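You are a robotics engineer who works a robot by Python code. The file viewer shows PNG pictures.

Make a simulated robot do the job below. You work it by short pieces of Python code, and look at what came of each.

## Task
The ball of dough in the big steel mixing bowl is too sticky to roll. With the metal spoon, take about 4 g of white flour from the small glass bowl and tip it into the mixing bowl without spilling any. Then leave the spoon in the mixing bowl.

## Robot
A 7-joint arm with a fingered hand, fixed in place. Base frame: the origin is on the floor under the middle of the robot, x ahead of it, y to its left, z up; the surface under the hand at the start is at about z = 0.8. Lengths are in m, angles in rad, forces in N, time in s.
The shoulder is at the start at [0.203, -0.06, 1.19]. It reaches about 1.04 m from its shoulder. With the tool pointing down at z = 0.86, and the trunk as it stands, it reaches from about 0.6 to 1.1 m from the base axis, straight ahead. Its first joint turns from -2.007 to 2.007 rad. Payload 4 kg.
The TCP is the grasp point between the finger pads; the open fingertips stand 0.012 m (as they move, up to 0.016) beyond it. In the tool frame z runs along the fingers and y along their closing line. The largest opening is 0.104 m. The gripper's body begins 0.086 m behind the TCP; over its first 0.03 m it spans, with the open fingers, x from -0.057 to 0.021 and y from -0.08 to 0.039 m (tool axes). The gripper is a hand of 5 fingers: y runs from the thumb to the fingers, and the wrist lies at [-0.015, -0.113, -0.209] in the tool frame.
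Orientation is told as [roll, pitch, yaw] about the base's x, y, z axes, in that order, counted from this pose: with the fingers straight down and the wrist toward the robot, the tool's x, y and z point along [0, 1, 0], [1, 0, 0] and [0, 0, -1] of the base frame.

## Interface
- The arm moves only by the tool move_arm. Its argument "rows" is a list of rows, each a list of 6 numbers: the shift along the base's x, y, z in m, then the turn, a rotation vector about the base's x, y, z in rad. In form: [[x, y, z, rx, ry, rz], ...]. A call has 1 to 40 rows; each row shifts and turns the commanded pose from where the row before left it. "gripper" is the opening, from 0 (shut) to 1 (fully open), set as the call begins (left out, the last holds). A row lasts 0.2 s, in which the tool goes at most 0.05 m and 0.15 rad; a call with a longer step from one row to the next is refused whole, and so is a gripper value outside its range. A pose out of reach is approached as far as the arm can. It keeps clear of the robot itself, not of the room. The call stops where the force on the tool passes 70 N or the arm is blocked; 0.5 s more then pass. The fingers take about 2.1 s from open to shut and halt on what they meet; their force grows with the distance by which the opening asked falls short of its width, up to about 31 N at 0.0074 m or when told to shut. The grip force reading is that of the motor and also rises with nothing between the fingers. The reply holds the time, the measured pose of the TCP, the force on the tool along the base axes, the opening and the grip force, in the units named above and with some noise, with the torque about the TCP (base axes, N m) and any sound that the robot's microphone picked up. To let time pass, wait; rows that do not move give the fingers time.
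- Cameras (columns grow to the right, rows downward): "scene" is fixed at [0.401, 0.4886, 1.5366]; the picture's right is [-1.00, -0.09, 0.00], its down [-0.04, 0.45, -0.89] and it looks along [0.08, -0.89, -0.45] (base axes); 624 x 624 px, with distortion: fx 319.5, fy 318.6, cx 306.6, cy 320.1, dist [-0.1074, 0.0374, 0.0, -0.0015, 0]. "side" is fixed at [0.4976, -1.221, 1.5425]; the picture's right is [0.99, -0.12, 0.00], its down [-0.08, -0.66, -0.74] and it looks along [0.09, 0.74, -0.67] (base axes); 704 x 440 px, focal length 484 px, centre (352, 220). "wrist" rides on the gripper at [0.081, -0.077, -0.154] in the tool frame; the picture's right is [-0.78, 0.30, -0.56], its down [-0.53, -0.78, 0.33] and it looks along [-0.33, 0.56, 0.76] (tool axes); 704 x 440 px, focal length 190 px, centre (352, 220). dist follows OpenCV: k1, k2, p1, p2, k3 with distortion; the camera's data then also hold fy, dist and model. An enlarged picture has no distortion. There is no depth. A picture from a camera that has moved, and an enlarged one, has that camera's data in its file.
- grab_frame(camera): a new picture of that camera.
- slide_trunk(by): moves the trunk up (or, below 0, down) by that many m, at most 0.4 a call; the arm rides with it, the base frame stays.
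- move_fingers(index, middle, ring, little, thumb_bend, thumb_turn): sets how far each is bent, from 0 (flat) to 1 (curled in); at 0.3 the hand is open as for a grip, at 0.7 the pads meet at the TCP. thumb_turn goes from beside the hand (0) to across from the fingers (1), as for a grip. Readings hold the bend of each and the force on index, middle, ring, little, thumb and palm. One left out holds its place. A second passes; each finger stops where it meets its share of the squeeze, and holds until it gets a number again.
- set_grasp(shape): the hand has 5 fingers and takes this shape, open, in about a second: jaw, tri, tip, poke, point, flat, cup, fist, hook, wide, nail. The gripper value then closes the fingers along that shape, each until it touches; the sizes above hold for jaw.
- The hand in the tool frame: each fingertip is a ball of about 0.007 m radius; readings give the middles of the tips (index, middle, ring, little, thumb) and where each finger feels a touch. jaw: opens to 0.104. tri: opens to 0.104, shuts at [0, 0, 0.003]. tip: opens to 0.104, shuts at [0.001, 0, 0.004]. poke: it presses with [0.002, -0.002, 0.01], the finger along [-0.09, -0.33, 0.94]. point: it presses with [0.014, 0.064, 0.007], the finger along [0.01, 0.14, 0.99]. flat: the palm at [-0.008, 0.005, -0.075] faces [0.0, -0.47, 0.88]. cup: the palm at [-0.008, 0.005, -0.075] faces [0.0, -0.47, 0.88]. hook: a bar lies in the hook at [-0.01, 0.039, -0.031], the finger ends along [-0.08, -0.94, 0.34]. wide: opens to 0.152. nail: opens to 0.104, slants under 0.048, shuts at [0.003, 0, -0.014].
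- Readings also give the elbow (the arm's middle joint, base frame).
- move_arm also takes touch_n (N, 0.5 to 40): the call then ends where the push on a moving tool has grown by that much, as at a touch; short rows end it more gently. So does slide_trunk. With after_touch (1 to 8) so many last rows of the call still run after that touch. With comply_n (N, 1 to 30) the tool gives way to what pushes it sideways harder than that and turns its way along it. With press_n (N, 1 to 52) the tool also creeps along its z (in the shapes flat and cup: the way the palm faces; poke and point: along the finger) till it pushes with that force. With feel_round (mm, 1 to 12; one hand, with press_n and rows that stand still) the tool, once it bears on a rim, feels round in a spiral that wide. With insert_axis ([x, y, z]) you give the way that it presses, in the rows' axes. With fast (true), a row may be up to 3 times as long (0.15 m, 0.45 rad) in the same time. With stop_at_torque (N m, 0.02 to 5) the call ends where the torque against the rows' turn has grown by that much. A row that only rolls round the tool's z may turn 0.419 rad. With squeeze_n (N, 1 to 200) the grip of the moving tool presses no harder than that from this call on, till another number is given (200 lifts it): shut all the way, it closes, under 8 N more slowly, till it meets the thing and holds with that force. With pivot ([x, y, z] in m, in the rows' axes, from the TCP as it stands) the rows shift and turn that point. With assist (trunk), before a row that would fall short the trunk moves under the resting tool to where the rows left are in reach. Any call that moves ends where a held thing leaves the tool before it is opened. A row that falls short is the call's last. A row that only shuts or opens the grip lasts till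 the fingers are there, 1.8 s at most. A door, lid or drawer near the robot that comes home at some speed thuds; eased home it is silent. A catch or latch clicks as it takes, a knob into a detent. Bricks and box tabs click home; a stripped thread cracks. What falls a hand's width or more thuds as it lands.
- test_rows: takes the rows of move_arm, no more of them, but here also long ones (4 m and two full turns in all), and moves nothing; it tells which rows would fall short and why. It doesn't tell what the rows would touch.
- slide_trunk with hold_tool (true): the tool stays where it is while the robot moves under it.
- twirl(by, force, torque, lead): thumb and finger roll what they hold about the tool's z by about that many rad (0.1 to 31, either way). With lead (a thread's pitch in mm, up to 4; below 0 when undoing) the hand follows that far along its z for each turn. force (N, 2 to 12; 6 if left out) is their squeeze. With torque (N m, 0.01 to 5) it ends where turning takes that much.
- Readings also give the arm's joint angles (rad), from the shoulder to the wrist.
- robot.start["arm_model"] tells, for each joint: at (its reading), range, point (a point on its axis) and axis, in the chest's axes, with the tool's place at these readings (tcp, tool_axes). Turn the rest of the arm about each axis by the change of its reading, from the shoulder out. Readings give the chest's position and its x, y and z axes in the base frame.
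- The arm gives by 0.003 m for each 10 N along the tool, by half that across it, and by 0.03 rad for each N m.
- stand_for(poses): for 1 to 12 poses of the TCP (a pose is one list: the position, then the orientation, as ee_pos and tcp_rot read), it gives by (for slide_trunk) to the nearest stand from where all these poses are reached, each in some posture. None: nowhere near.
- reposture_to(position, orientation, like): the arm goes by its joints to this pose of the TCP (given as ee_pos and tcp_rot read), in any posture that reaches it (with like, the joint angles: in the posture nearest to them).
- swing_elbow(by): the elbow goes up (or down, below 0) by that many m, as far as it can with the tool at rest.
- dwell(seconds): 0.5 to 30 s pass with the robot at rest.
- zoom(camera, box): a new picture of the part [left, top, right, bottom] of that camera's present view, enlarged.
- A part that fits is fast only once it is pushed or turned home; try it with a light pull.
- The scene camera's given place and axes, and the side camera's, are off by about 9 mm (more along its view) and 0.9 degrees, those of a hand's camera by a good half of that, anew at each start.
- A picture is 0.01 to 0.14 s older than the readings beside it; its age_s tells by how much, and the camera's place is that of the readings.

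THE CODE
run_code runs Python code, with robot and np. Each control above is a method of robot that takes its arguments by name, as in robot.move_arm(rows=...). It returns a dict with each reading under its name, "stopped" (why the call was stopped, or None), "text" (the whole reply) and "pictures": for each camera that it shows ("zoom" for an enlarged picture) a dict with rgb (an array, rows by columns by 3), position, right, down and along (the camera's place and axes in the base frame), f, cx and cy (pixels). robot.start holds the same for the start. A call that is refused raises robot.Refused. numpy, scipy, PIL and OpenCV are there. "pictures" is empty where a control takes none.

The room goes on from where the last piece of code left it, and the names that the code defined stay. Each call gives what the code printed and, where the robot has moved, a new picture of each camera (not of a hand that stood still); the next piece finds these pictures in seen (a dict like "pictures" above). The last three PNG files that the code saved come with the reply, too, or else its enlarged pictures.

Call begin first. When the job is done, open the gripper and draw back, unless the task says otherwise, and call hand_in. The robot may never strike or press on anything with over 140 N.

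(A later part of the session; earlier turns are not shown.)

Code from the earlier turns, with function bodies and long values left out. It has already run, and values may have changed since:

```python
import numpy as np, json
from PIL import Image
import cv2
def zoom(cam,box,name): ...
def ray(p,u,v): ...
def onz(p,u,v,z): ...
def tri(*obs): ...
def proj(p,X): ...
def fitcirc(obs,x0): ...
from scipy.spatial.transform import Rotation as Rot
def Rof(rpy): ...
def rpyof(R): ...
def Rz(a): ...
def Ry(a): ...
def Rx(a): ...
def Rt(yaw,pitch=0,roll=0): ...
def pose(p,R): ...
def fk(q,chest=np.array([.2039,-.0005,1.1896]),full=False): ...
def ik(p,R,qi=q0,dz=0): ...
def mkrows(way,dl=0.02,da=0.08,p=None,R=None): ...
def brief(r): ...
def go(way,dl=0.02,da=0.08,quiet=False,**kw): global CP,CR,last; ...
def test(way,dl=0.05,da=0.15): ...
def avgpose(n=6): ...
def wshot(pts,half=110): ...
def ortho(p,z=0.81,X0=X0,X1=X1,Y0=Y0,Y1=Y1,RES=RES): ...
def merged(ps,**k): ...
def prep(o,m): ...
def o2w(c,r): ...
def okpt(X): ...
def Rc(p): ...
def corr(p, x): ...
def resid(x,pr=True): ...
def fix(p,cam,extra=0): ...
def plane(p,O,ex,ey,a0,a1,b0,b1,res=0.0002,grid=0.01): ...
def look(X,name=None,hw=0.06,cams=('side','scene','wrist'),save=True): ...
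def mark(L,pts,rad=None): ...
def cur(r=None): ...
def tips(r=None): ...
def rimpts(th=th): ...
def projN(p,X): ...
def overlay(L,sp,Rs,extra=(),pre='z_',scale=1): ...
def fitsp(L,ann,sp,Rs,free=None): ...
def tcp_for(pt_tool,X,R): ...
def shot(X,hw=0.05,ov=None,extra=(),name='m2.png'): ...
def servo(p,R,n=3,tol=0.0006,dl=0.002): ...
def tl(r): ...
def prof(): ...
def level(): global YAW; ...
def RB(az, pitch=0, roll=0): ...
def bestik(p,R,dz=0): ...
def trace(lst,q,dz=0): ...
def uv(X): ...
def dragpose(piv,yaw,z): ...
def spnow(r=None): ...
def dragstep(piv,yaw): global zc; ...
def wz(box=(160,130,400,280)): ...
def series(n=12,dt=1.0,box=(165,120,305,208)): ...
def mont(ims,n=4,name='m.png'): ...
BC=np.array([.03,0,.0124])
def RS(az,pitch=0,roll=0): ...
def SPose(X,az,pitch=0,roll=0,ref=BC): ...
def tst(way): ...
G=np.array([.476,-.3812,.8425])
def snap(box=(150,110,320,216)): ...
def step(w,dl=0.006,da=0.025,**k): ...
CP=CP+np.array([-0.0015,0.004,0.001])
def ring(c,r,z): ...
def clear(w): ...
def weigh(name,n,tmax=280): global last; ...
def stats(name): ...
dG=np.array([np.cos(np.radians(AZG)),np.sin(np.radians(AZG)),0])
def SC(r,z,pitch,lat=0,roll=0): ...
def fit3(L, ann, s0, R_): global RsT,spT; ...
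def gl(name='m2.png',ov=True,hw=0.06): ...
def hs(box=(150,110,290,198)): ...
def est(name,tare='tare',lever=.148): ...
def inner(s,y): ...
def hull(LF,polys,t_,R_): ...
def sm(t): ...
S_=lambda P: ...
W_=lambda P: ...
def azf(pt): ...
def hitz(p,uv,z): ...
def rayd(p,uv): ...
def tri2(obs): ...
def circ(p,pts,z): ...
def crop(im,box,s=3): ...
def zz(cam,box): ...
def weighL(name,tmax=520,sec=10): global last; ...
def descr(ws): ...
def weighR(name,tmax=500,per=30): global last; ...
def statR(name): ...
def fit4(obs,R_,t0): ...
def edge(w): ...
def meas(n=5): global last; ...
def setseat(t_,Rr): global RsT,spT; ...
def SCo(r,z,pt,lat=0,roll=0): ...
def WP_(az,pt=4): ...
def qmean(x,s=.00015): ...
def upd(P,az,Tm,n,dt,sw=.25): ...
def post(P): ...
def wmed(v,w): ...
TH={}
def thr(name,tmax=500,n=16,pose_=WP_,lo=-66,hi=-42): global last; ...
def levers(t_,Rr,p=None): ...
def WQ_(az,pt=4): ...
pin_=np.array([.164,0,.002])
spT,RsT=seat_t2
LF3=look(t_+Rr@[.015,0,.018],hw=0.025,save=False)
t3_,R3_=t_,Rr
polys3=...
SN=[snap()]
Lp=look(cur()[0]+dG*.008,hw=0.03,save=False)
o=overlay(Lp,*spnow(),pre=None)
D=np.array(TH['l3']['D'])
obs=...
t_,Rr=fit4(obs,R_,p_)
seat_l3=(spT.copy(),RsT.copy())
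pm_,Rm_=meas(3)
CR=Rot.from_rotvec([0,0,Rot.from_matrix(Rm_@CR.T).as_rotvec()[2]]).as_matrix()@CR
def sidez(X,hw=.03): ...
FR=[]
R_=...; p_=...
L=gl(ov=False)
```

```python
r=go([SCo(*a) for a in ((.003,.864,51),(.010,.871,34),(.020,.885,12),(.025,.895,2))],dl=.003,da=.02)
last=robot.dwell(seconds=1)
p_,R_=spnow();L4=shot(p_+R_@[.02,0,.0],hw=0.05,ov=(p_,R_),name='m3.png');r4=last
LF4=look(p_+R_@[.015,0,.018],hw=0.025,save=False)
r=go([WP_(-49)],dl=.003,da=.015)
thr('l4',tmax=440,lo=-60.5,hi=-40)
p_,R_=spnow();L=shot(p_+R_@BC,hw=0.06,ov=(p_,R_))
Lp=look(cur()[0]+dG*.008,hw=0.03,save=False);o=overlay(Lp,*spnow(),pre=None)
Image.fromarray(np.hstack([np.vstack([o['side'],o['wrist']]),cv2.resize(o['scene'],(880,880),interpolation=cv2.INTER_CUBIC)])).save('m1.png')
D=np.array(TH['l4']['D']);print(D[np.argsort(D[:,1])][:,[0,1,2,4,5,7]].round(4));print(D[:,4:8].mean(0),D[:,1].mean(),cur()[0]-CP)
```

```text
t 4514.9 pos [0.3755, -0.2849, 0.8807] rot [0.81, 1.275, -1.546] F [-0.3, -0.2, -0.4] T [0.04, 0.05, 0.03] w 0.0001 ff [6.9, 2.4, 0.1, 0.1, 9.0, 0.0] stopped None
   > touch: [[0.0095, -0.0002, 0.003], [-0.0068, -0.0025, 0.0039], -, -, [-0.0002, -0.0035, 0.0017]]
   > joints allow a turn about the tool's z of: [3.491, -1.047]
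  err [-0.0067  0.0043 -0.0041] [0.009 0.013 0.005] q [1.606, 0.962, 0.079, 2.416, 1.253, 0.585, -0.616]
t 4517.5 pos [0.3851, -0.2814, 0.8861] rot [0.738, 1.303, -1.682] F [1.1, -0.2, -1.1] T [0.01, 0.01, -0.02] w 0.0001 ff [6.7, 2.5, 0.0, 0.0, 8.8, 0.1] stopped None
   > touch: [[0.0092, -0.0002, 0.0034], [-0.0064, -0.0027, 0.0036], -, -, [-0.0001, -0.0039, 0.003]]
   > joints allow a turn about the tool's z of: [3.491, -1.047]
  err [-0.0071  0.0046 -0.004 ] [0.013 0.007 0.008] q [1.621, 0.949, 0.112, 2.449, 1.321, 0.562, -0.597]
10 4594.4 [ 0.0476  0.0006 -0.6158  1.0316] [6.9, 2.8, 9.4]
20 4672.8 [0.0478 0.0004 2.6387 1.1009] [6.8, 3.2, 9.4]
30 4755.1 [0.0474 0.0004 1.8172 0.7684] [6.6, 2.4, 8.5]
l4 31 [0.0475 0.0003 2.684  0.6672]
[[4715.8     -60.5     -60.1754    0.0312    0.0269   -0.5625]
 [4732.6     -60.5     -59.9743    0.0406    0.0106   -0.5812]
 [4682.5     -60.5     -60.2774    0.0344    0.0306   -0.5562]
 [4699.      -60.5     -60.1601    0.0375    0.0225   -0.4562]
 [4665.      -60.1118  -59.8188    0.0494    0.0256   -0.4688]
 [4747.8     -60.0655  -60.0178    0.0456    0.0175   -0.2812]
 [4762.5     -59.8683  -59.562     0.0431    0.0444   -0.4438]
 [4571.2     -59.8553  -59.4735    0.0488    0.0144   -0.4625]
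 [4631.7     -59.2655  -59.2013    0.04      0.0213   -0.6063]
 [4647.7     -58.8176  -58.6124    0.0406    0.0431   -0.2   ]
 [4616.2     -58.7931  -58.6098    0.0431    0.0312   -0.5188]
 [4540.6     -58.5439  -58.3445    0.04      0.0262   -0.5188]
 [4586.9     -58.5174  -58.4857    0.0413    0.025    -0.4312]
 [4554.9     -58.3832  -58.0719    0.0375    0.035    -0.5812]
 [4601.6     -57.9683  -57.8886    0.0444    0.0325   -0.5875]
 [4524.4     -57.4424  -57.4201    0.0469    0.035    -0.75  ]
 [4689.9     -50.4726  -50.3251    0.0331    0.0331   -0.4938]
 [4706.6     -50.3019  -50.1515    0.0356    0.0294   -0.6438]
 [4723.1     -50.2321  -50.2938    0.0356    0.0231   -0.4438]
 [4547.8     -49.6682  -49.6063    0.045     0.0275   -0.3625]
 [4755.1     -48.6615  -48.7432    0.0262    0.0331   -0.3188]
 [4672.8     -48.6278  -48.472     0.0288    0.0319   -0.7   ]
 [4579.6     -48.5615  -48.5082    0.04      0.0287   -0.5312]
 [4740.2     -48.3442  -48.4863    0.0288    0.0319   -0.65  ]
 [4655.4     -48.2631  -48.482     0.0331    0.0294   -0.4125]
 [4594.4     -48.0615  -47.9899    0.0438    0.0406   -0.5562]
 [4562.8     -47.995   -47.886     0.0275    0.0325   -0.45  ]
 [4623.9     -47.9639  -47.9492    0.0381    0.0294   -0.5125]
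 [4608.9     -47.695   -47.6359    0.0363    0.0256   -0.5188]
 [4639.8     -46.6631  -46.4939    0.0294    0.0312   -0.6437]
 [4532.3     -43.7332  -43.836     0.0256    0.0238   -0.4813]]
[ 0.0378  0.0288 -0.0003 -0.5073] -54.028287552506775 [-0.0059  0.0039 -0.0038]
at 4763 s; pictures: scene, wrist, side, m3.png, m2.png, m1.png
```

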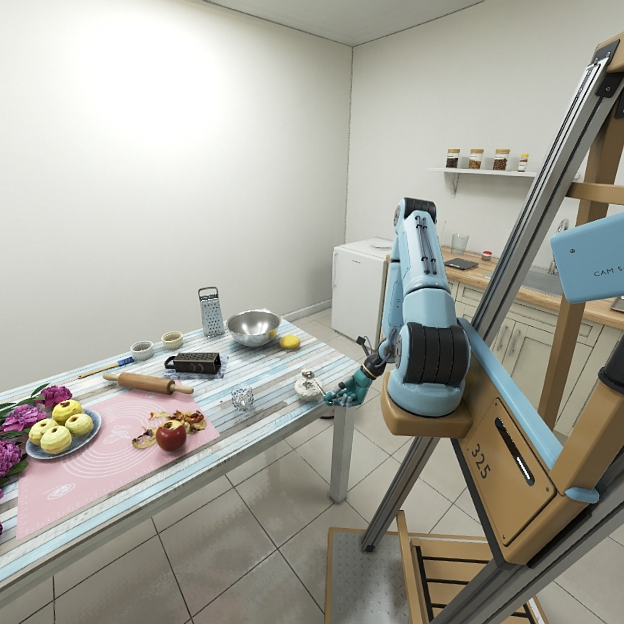

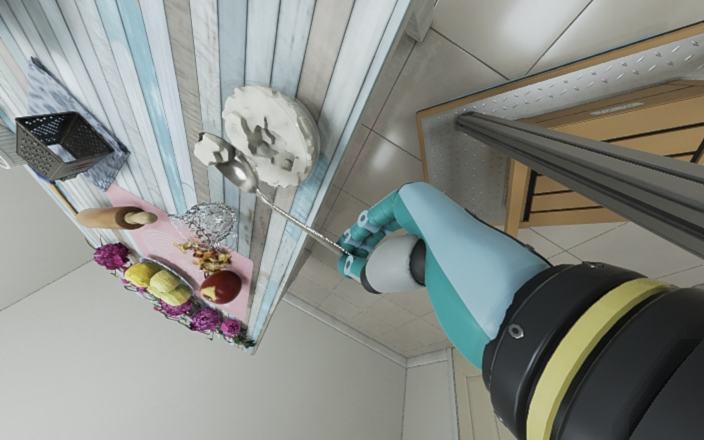

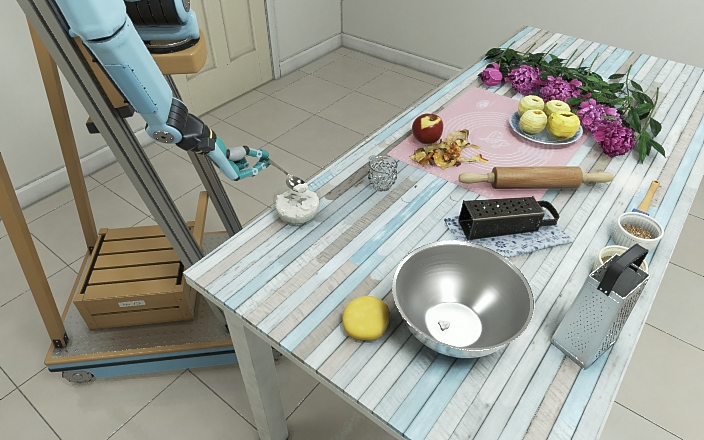

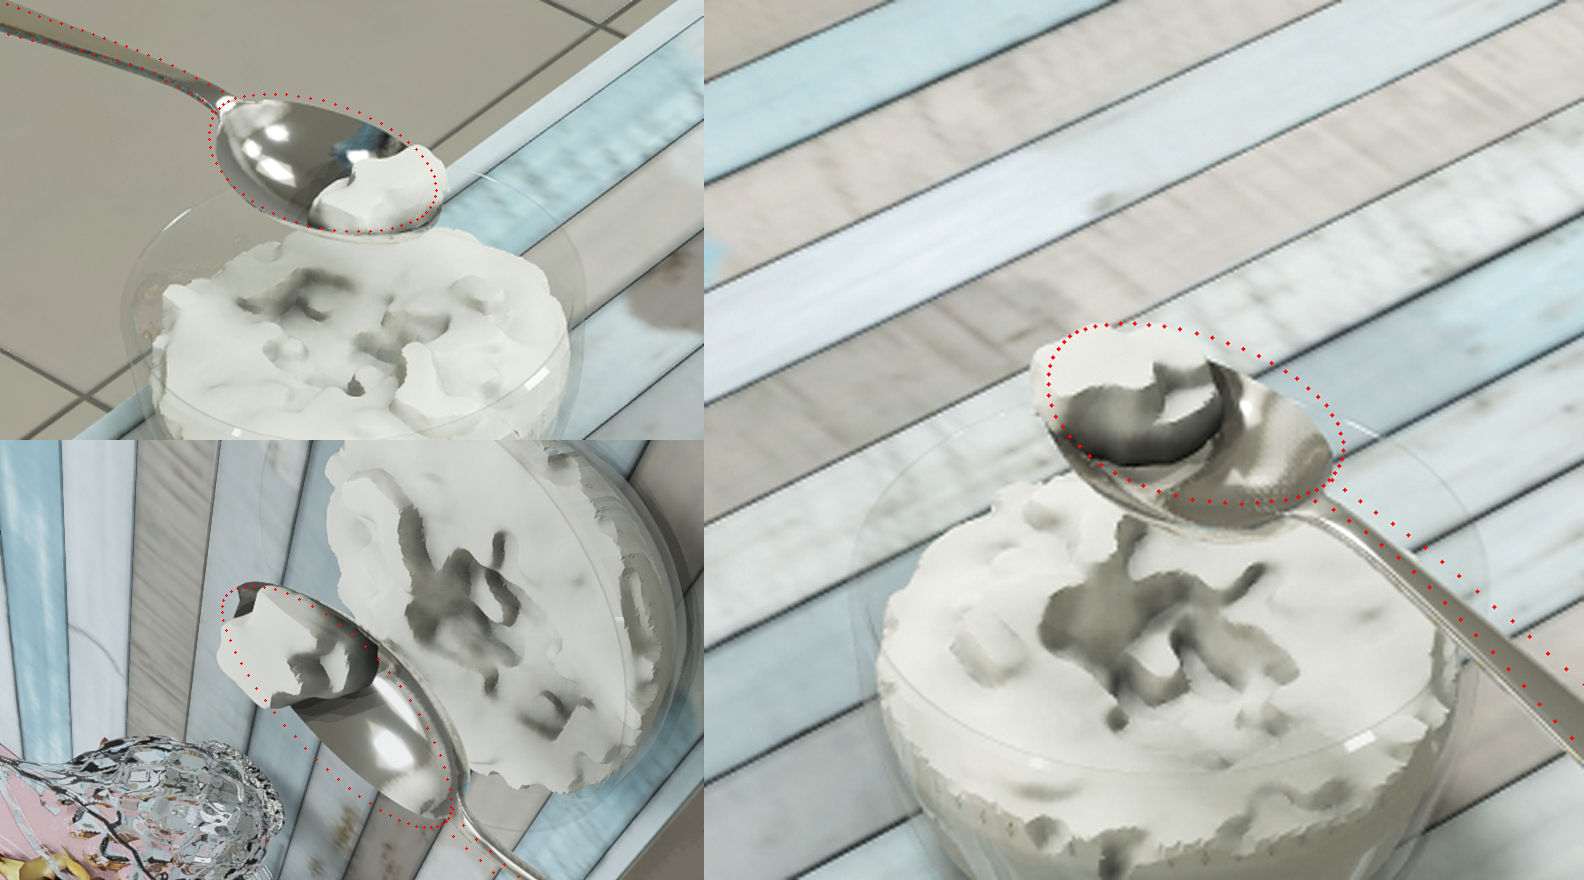

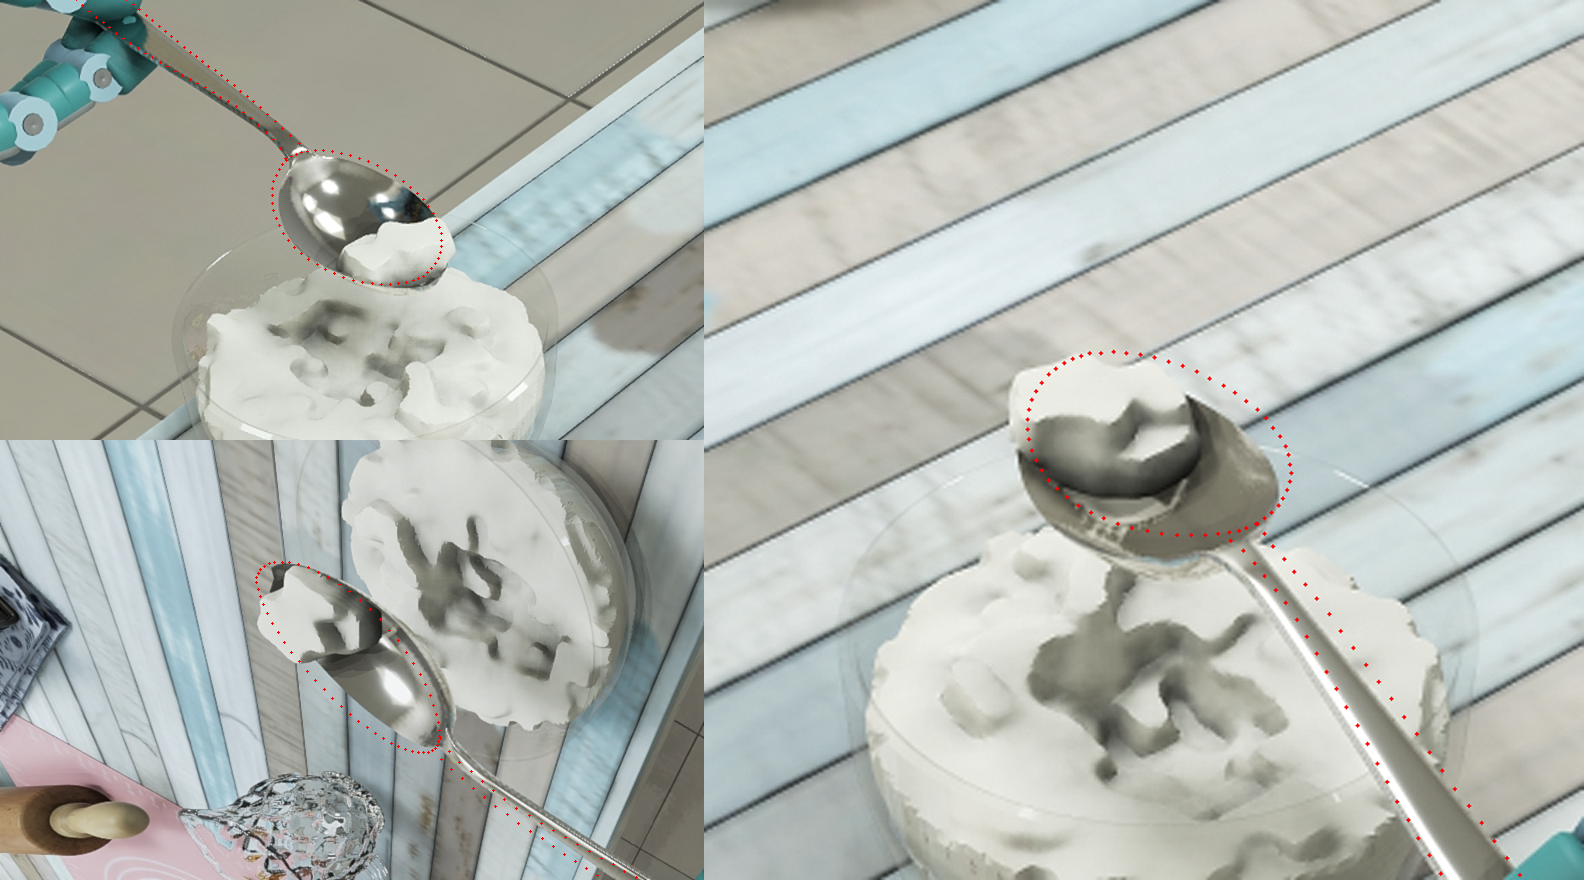

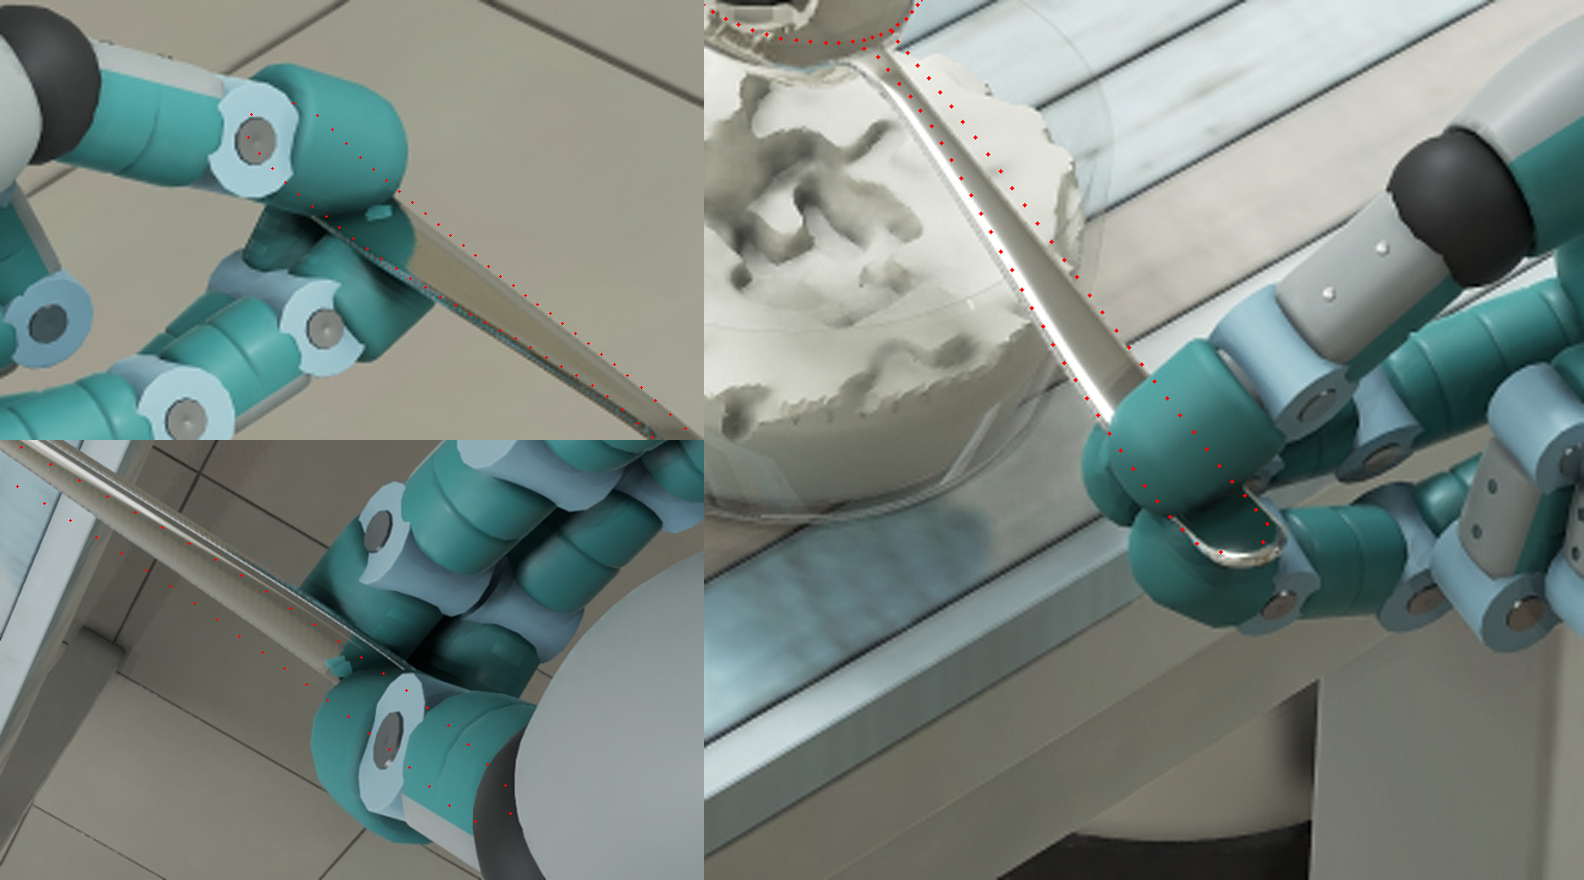

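```python
r=go([WP_(-48)]+[SCo(*a) for a in ((.020,.885,12),(.010,.871,34),(.003,.862,51),(-.002,.858,67))],dl=.003,da=.02)
FR=[]
def frame():
    p_,R_=spnow();return np.vstack([snap(),sidez(p_+R_@[.018,0,.02])])
last=robot.dwell(seconds=1);FR.append(frame())
for a in ((-.003,.858,71),(-.004,.858,75)):
    r=step(SCo(*a),dl=.003,da=.015);last=robot.dwell(seconds=2);FR.append(frame())
Image.fromarray(np.hstack(FR)).save('m3.png')
L=gl(ov=False)
```

```text
t 4777.0 pos [0.4143, -0.3253, 0.9993] rot [-1.437, 0.639, 2.606] F [0.3, -0.2, -0.6] T [0.04, 0.02, 0.01] w 0.0001 ff [5.9, 3.3, 0.1, 0.0, 9.0, 0.1] stopped None
   > touch: [[0.0083, -0.0009, 0.0031], [-0.008, -0.001, 0.0031], -, -, [-0.001, -0.0032, 0.002]]
   > joints allow a turn about the tool's z of: [1.745, -3.142]
  err [-0.0068  0.0028 -0.0048] [ 0.01   0.009 -0.   ] q [0.953, 0.883, -0.36, 1.97, 0.503, 1.517, 0.991]
4779.5 err [-5.  2. -5.] q [0.944, 0.906, -0.361, 1.923, 0.494, 1.592, 1.047] ff [5.7, 3.4, 9.0] None
4782.9 err [-5.  3. -3.] q [0.932, 0.93, -0.365, 1.873, 0.485, 1.669, 1.11] ff [5.3, 3.6, 8.9] None
at 4785 s; pictures: scene, wrist, side, m3.png, m2.png
```

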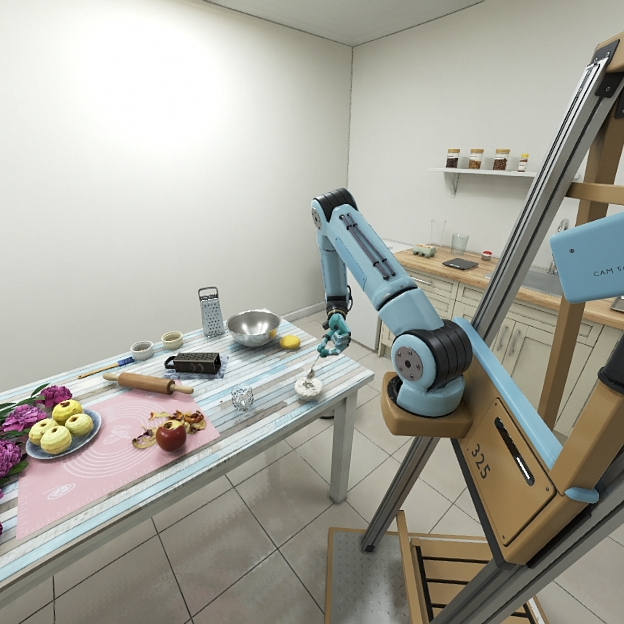

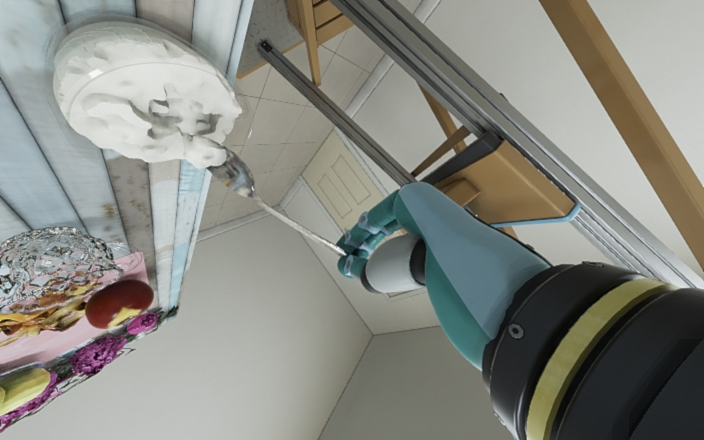

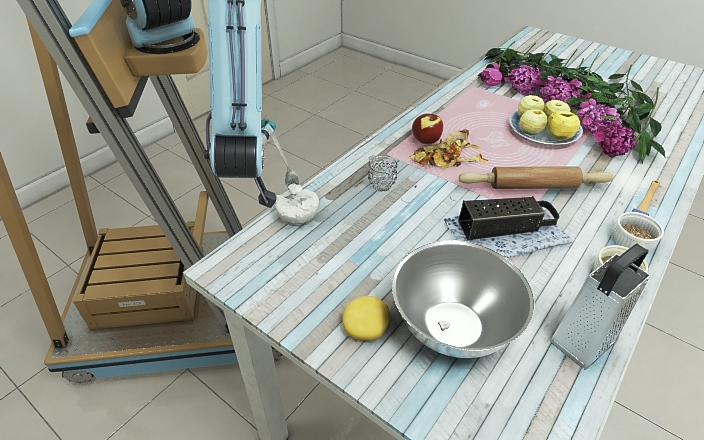

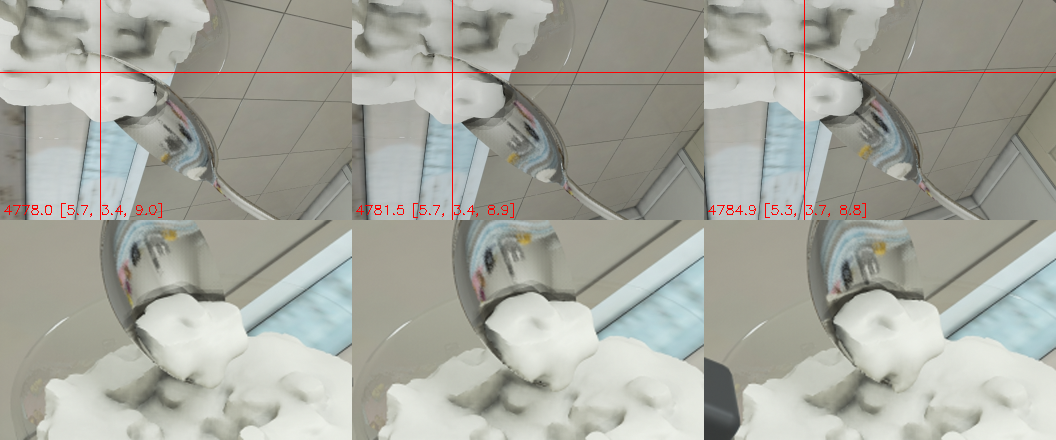

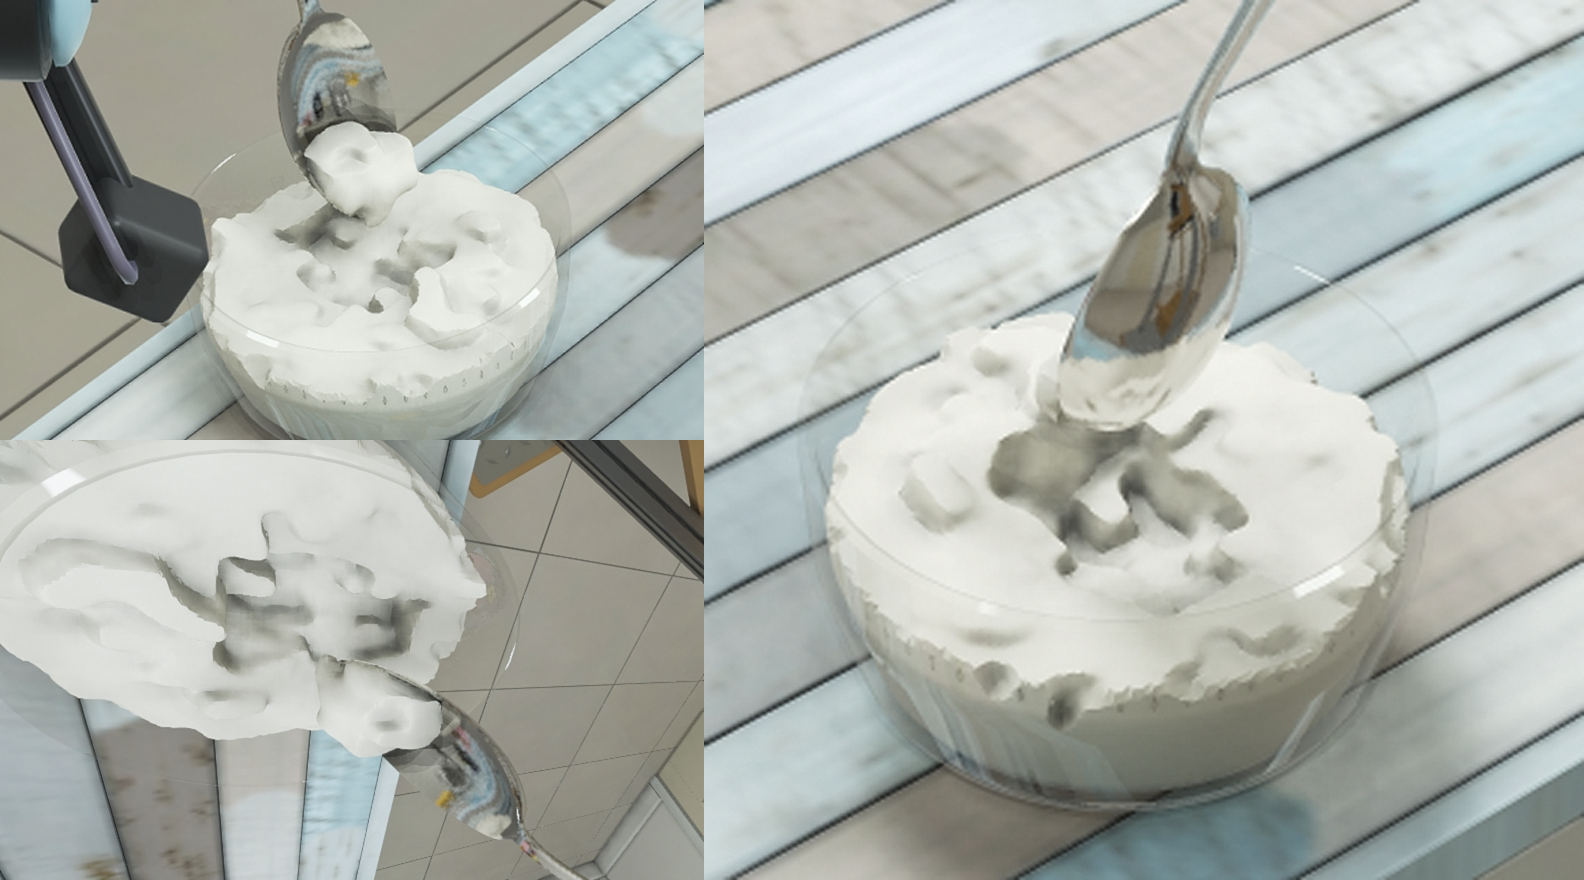

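```python
def holl():
    q=look(np.array([G[0],G[1],.833]),hw=.04,cams=('scene',),save=False)['scene'];g=cv2.GaussianBlur(q['rgb'].mean(2).astype('f4'),(0,0),4);return q,g/np.median(g)
q0,g0=holl();u0,v0=proj(q0,np.array([G[0],G[1],.833])+dG*.008);print(u0,v0)
msk=np.zeros_like(g0,bool);msk[int(v0)-45:int(v0)+60,int(u0)-90:int(u0)+110]=True
FR=[]
for pt in (77,79,81,83,85,87):
    r=step(SCo(-.004-(pt-75)*.0003,.858,pt),dl=.003,da=.015);last=robot.dwell(seconds=2);FR.append(frame())
    q1,g1=holl();d=np.abs(g1-g0)[msk];print(pt,d.max().round(3),(d>.08).sum());g0=g1
    if (d>.08).sum()>150: break
Image.fromarray(np.hstack(FR[-5:])).save('m3.png')
L=gl(ov=False)
```

```text
295.8106050405817 300.32751743241863
4785.7 err [-6.  3. -4.] q [0.929, 0.941, -0.367, 1.852, 0.483, 1.696, 1.133] ff [5.2, 3.7, 8.7] None
77 0.031 0
4788.8 err [-5.  4. -5.] q [0.925, 0.956, -0.367, 1.826, 0.483, 1.738, 1.162] ff [5.2, 3.7, 8.8] None
79 0.632 11400
at 4791 s; pictures: scene, wrist, side, m3.png, m2.png
```

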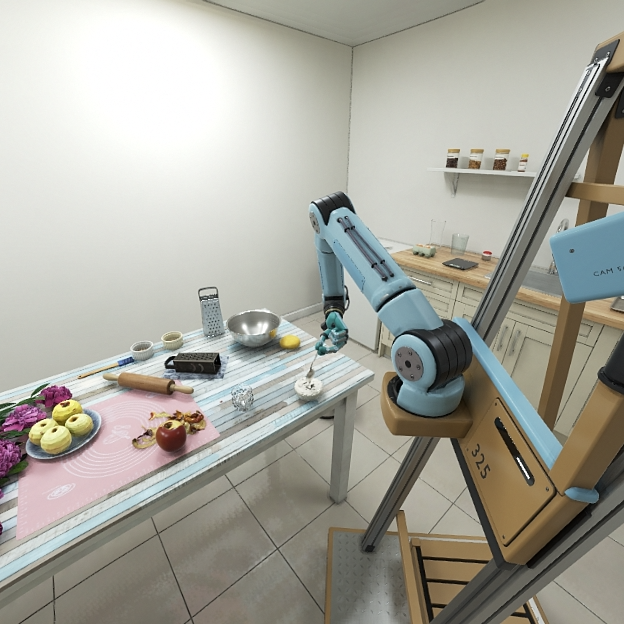

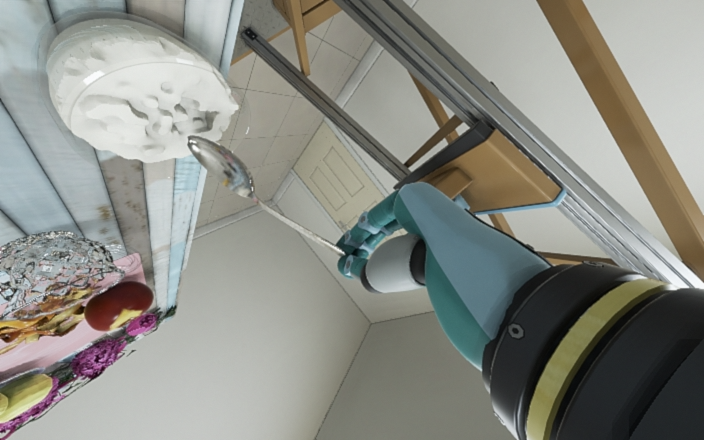

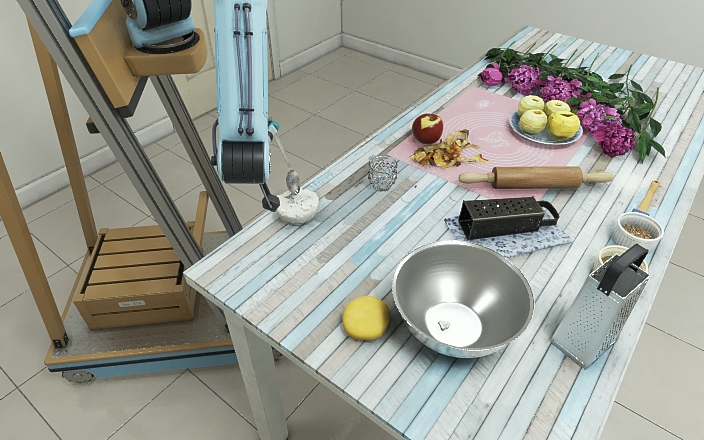

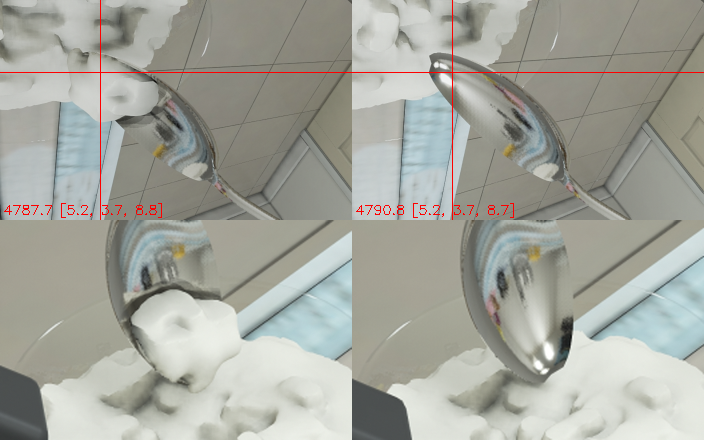

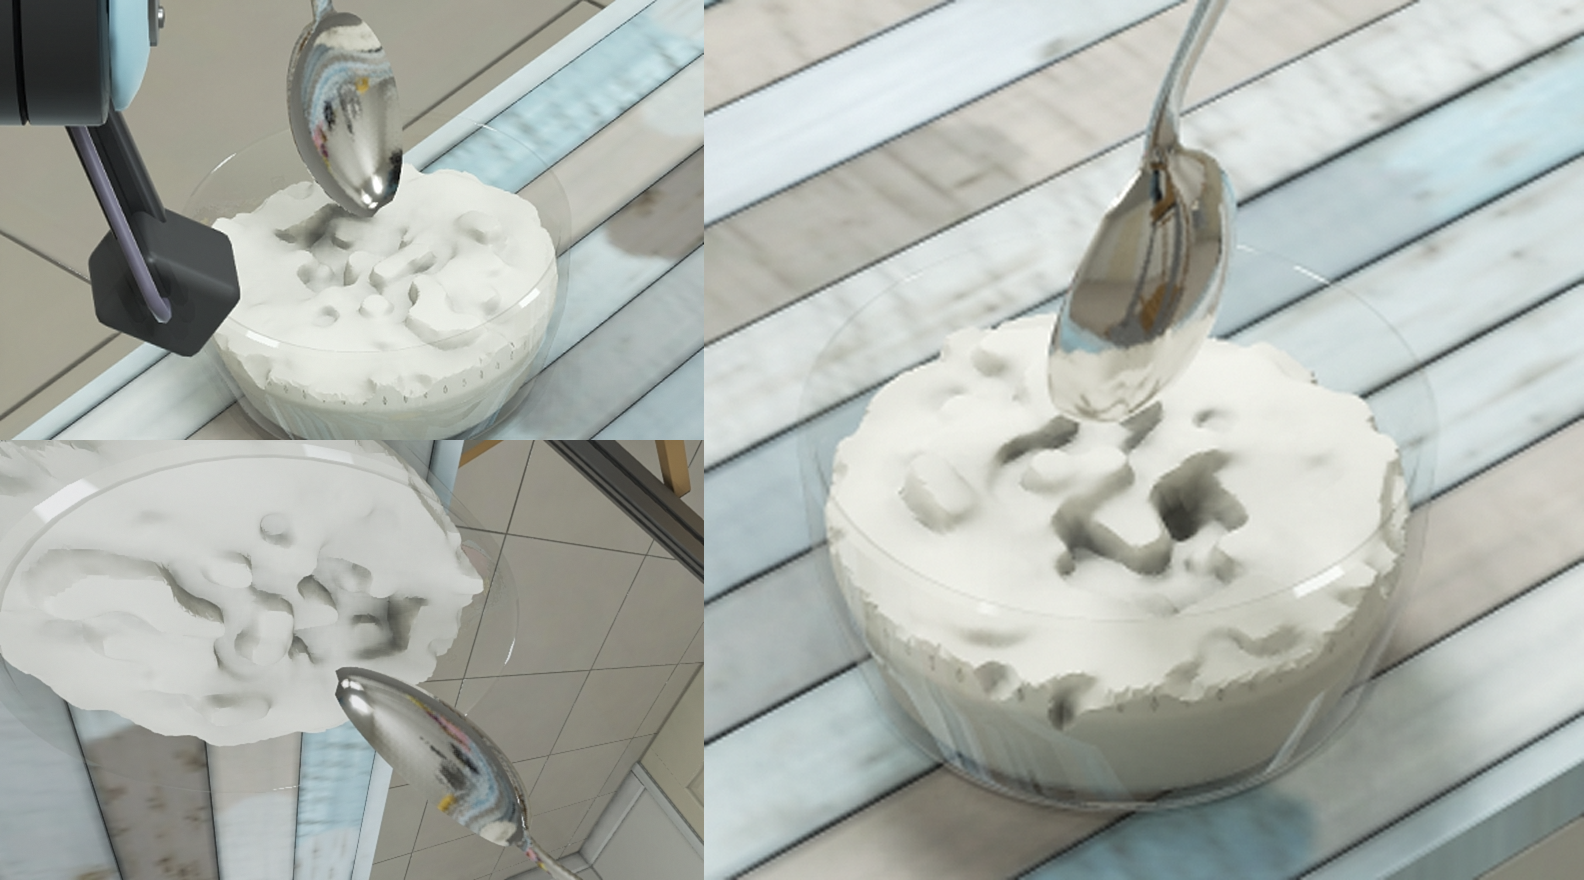

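```python
p_,R_=spnow()
ann={'side':{'rim':np.array([(287,85),(297,140),(322,188),(365,216),(398,190),(401,130),(385,62),(350,17),(305,25)],float),'neck':np.array([322,12.])},
 'scene':{'rim':np.array(S_([(1048,375),(1062,305),(1100,228),(1135,180),(1205,153),(1236,205),(1075,415)])),'neck':np.array(S_([(1160,150)])[0])},
 'wrist':{'rim':np.array(W_([(338,670),(345,712),(390,772),(440,815),(490,840),(400,682),(460,725),(505,778)]),float),'neck':np.array(W_([(525,848)])[0],float)}}
t_,Rr=fit3(L,ann,None,R_); print(spT,RsT[:,0]); seat_st=(spT.copy(),RsT.copy())
dR=Rot.from_rotvec([0,np.radians(2.5),0]).as_matrix();Rp_=RsT@dR;spT=spT+RsT@pin_-Rp_@pin_;RsT=Rp_;print(spT,RsT[:,0])
OFF=np.array([-0.0057,0.0035,-0.0043])
seg=[SCo(*a,lat=.0) for a in ((-.006,.859,68),(-.014,.853,63),(-.014,.841,61),(-.009,.832,57),(-.003,.828,52),(.003,.826,47),(.008,.825,43))]
for w in seg:
    c_=clear((w[0]+OFF,w[1]));print(c_['hg'],c_['han_g'],c_['bowl_g'],end=' | ')
print()
for i,w in enumerate(seg):
    r=step(w,dl=.003 if i<2 else .0018,da=.013)
    if r['stopped']: break
L=gl()
```

```text
rms 0.78 dx [-0.001   0.0015 -0.0002] az,pitch,roll [-45.1  75.8   2.7] tip tool [0.1619 0.0152 0.0045] tip r,lat,z [0.0004 0.0023 0.8601]
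[0.16   0.0277 0.0065] [-0.9885 -0.1505 -0.0124]
[0.161  0.0207 0.0054] [-0.9942 -0.1078 -0.0057]
120 64 32 | 116 52 20 | 105 39 13 | 94 29 11 | 86 23 13 | 79 20 15 | 74 19 17 | 
4793.2 err [-5.  3. -3.] q [0.956, 0.929, -0.37, 1.934, 0.506, 1.628, 1.073] ff [5.3, 3.7, 8.7] None
4795.4 err [-6.  2. -5.] q [0.977, 0.916, -0.367, 2.007, 0.517, 1.518, 0.979] ff [5.4, 3.6, 8.9] None
4797.5 err [-6.  3. -5.] q [0.99, 0.937, -0.358, 2.021, 0.531, 1.466, 0.935] ff [5.0, 4.5, 9.4] None
4799.8 err [-5.  4. -4.] q [1.007, 0.944, -0.344, 2.044, 0.555, 1.391, 0.869] ff [4.6, 4.5, 9.0] None
4801.7 err [-5.  3. -5.] q [1.03, 0.944, -0.326, 2.077, 0.586, 1.304, 0.785] ff [4.3, 4.6, 9.0] None
4803.6 err [-6.  2. -4.] q [1.058, 0.948, -0.309, 2.105, 0.62, 1.225, 0.702] ff [4.3, 4.6, 9.1] None
4805.5 err [-5.  2. -6.] q [1.082, 0.946, -0.291, 2.129, 0.651, 1.157, 0.627] ff [4.1, 4.6, 8.9] None
at 4806 s; pictures: scene, wrist, side, m2.png
```

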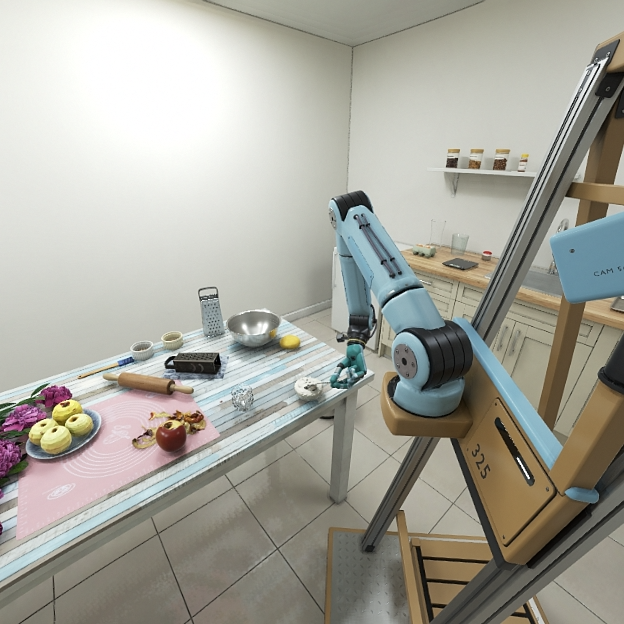

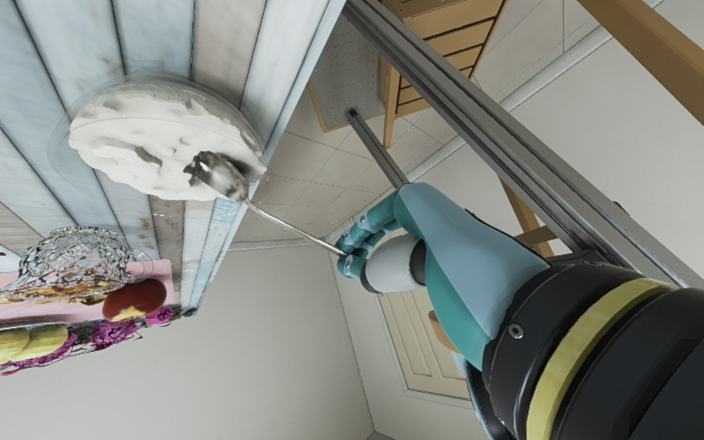

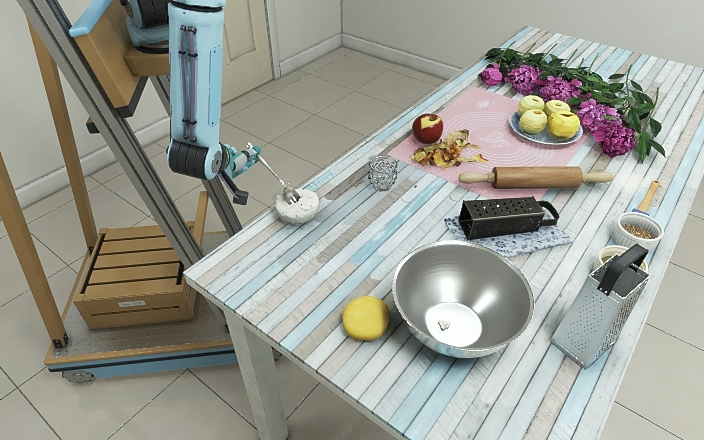

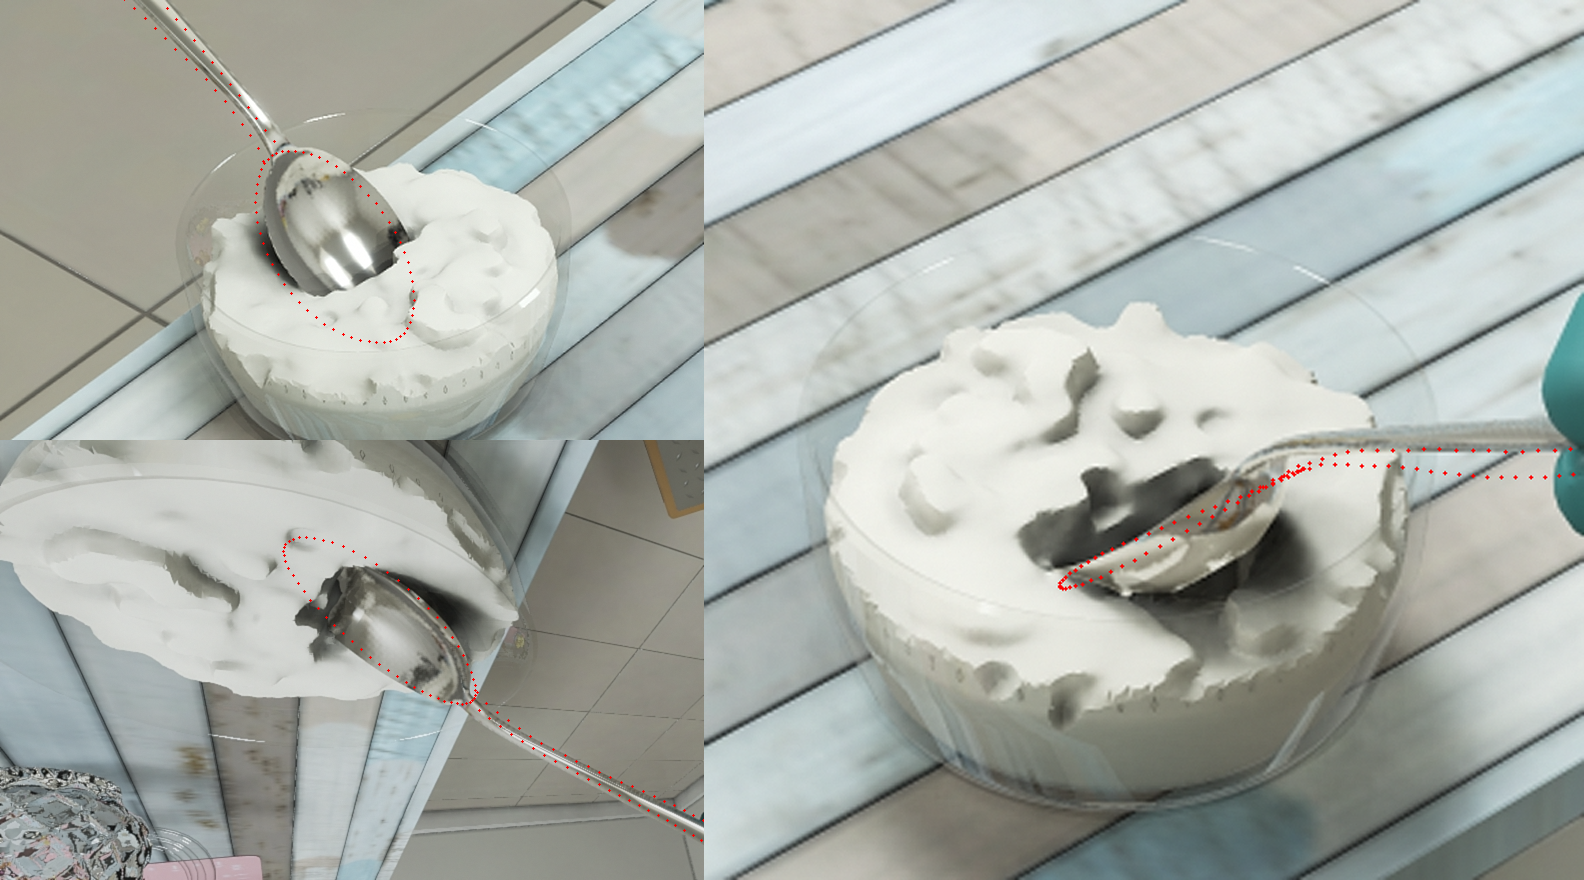

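```python
seg=[SCo(*a) for a in ((.009,.835,38),(.012,.847,30),(.017,.861,18),(.023,.879,5))]
spT,RsT=seat_l3
seg+=[SCo(.024,.886,2),SCo(.024,.897,0)]
for w in seg:
    c_=clear((w[0]+OFF,w[1]));print(c_['hg'],c_['han_g'],c_['bowl_g'],end=' | ')
print()
for w in seg:
    r=step(w,dl=.0018,da=.013)
    if r['stopped']: break
last=robot.dwell(seconds=2)
p_,R_=spnow();L=shot(p_+R_@[.02,0,.0],hw=0.05,ov=(p_,R_))
```

```text
78 13 12 | 78 16 13 | 74 19 17 | 65 23 26 | 61 32 34 | 58 41 42 | 
4810.0 err [-5.  1. -4.] q [1.115, 0.923, -0.274, 2.178, 0.684, 1.087, 0.532] ff [4.2, 4.3, 8.5] None
4812.6 err [-5.  2. -4.] q [1.182, 0.911, -0.232, 2.238, 0.749, 0.974, 0.367] ff [5.7, 3.0, 8.6] None
4816.4 err [-5.  2. -4.] q [1.312, 0.927, -0.14, 2.302, 0.881, 0.817, 0.077] ff [6.5, 2.8, 9.1] None
4820.3 err [-4.  1. -5.] q [1.499, 0.967, 0.003, 2.34, 1.035, 0.674, -0.262] ff [6.6, 3.0, 9.2] None
4823.6 err [-4.  2. -4.] q [1.655, 0.986, 0.126, 2.405, 1.232, 0.541, -0.6] ff [6.7, 2.9, 9.2] None
4824.6 err [-4.  2. -5.] q [1.679, 0.979, 0.143, 2.416, 1.251, 0.541, -0.648] ff [6.5, 3.1, 9.3] None
at 4827 s; pictures: scene, wrist, side, m2.png
```

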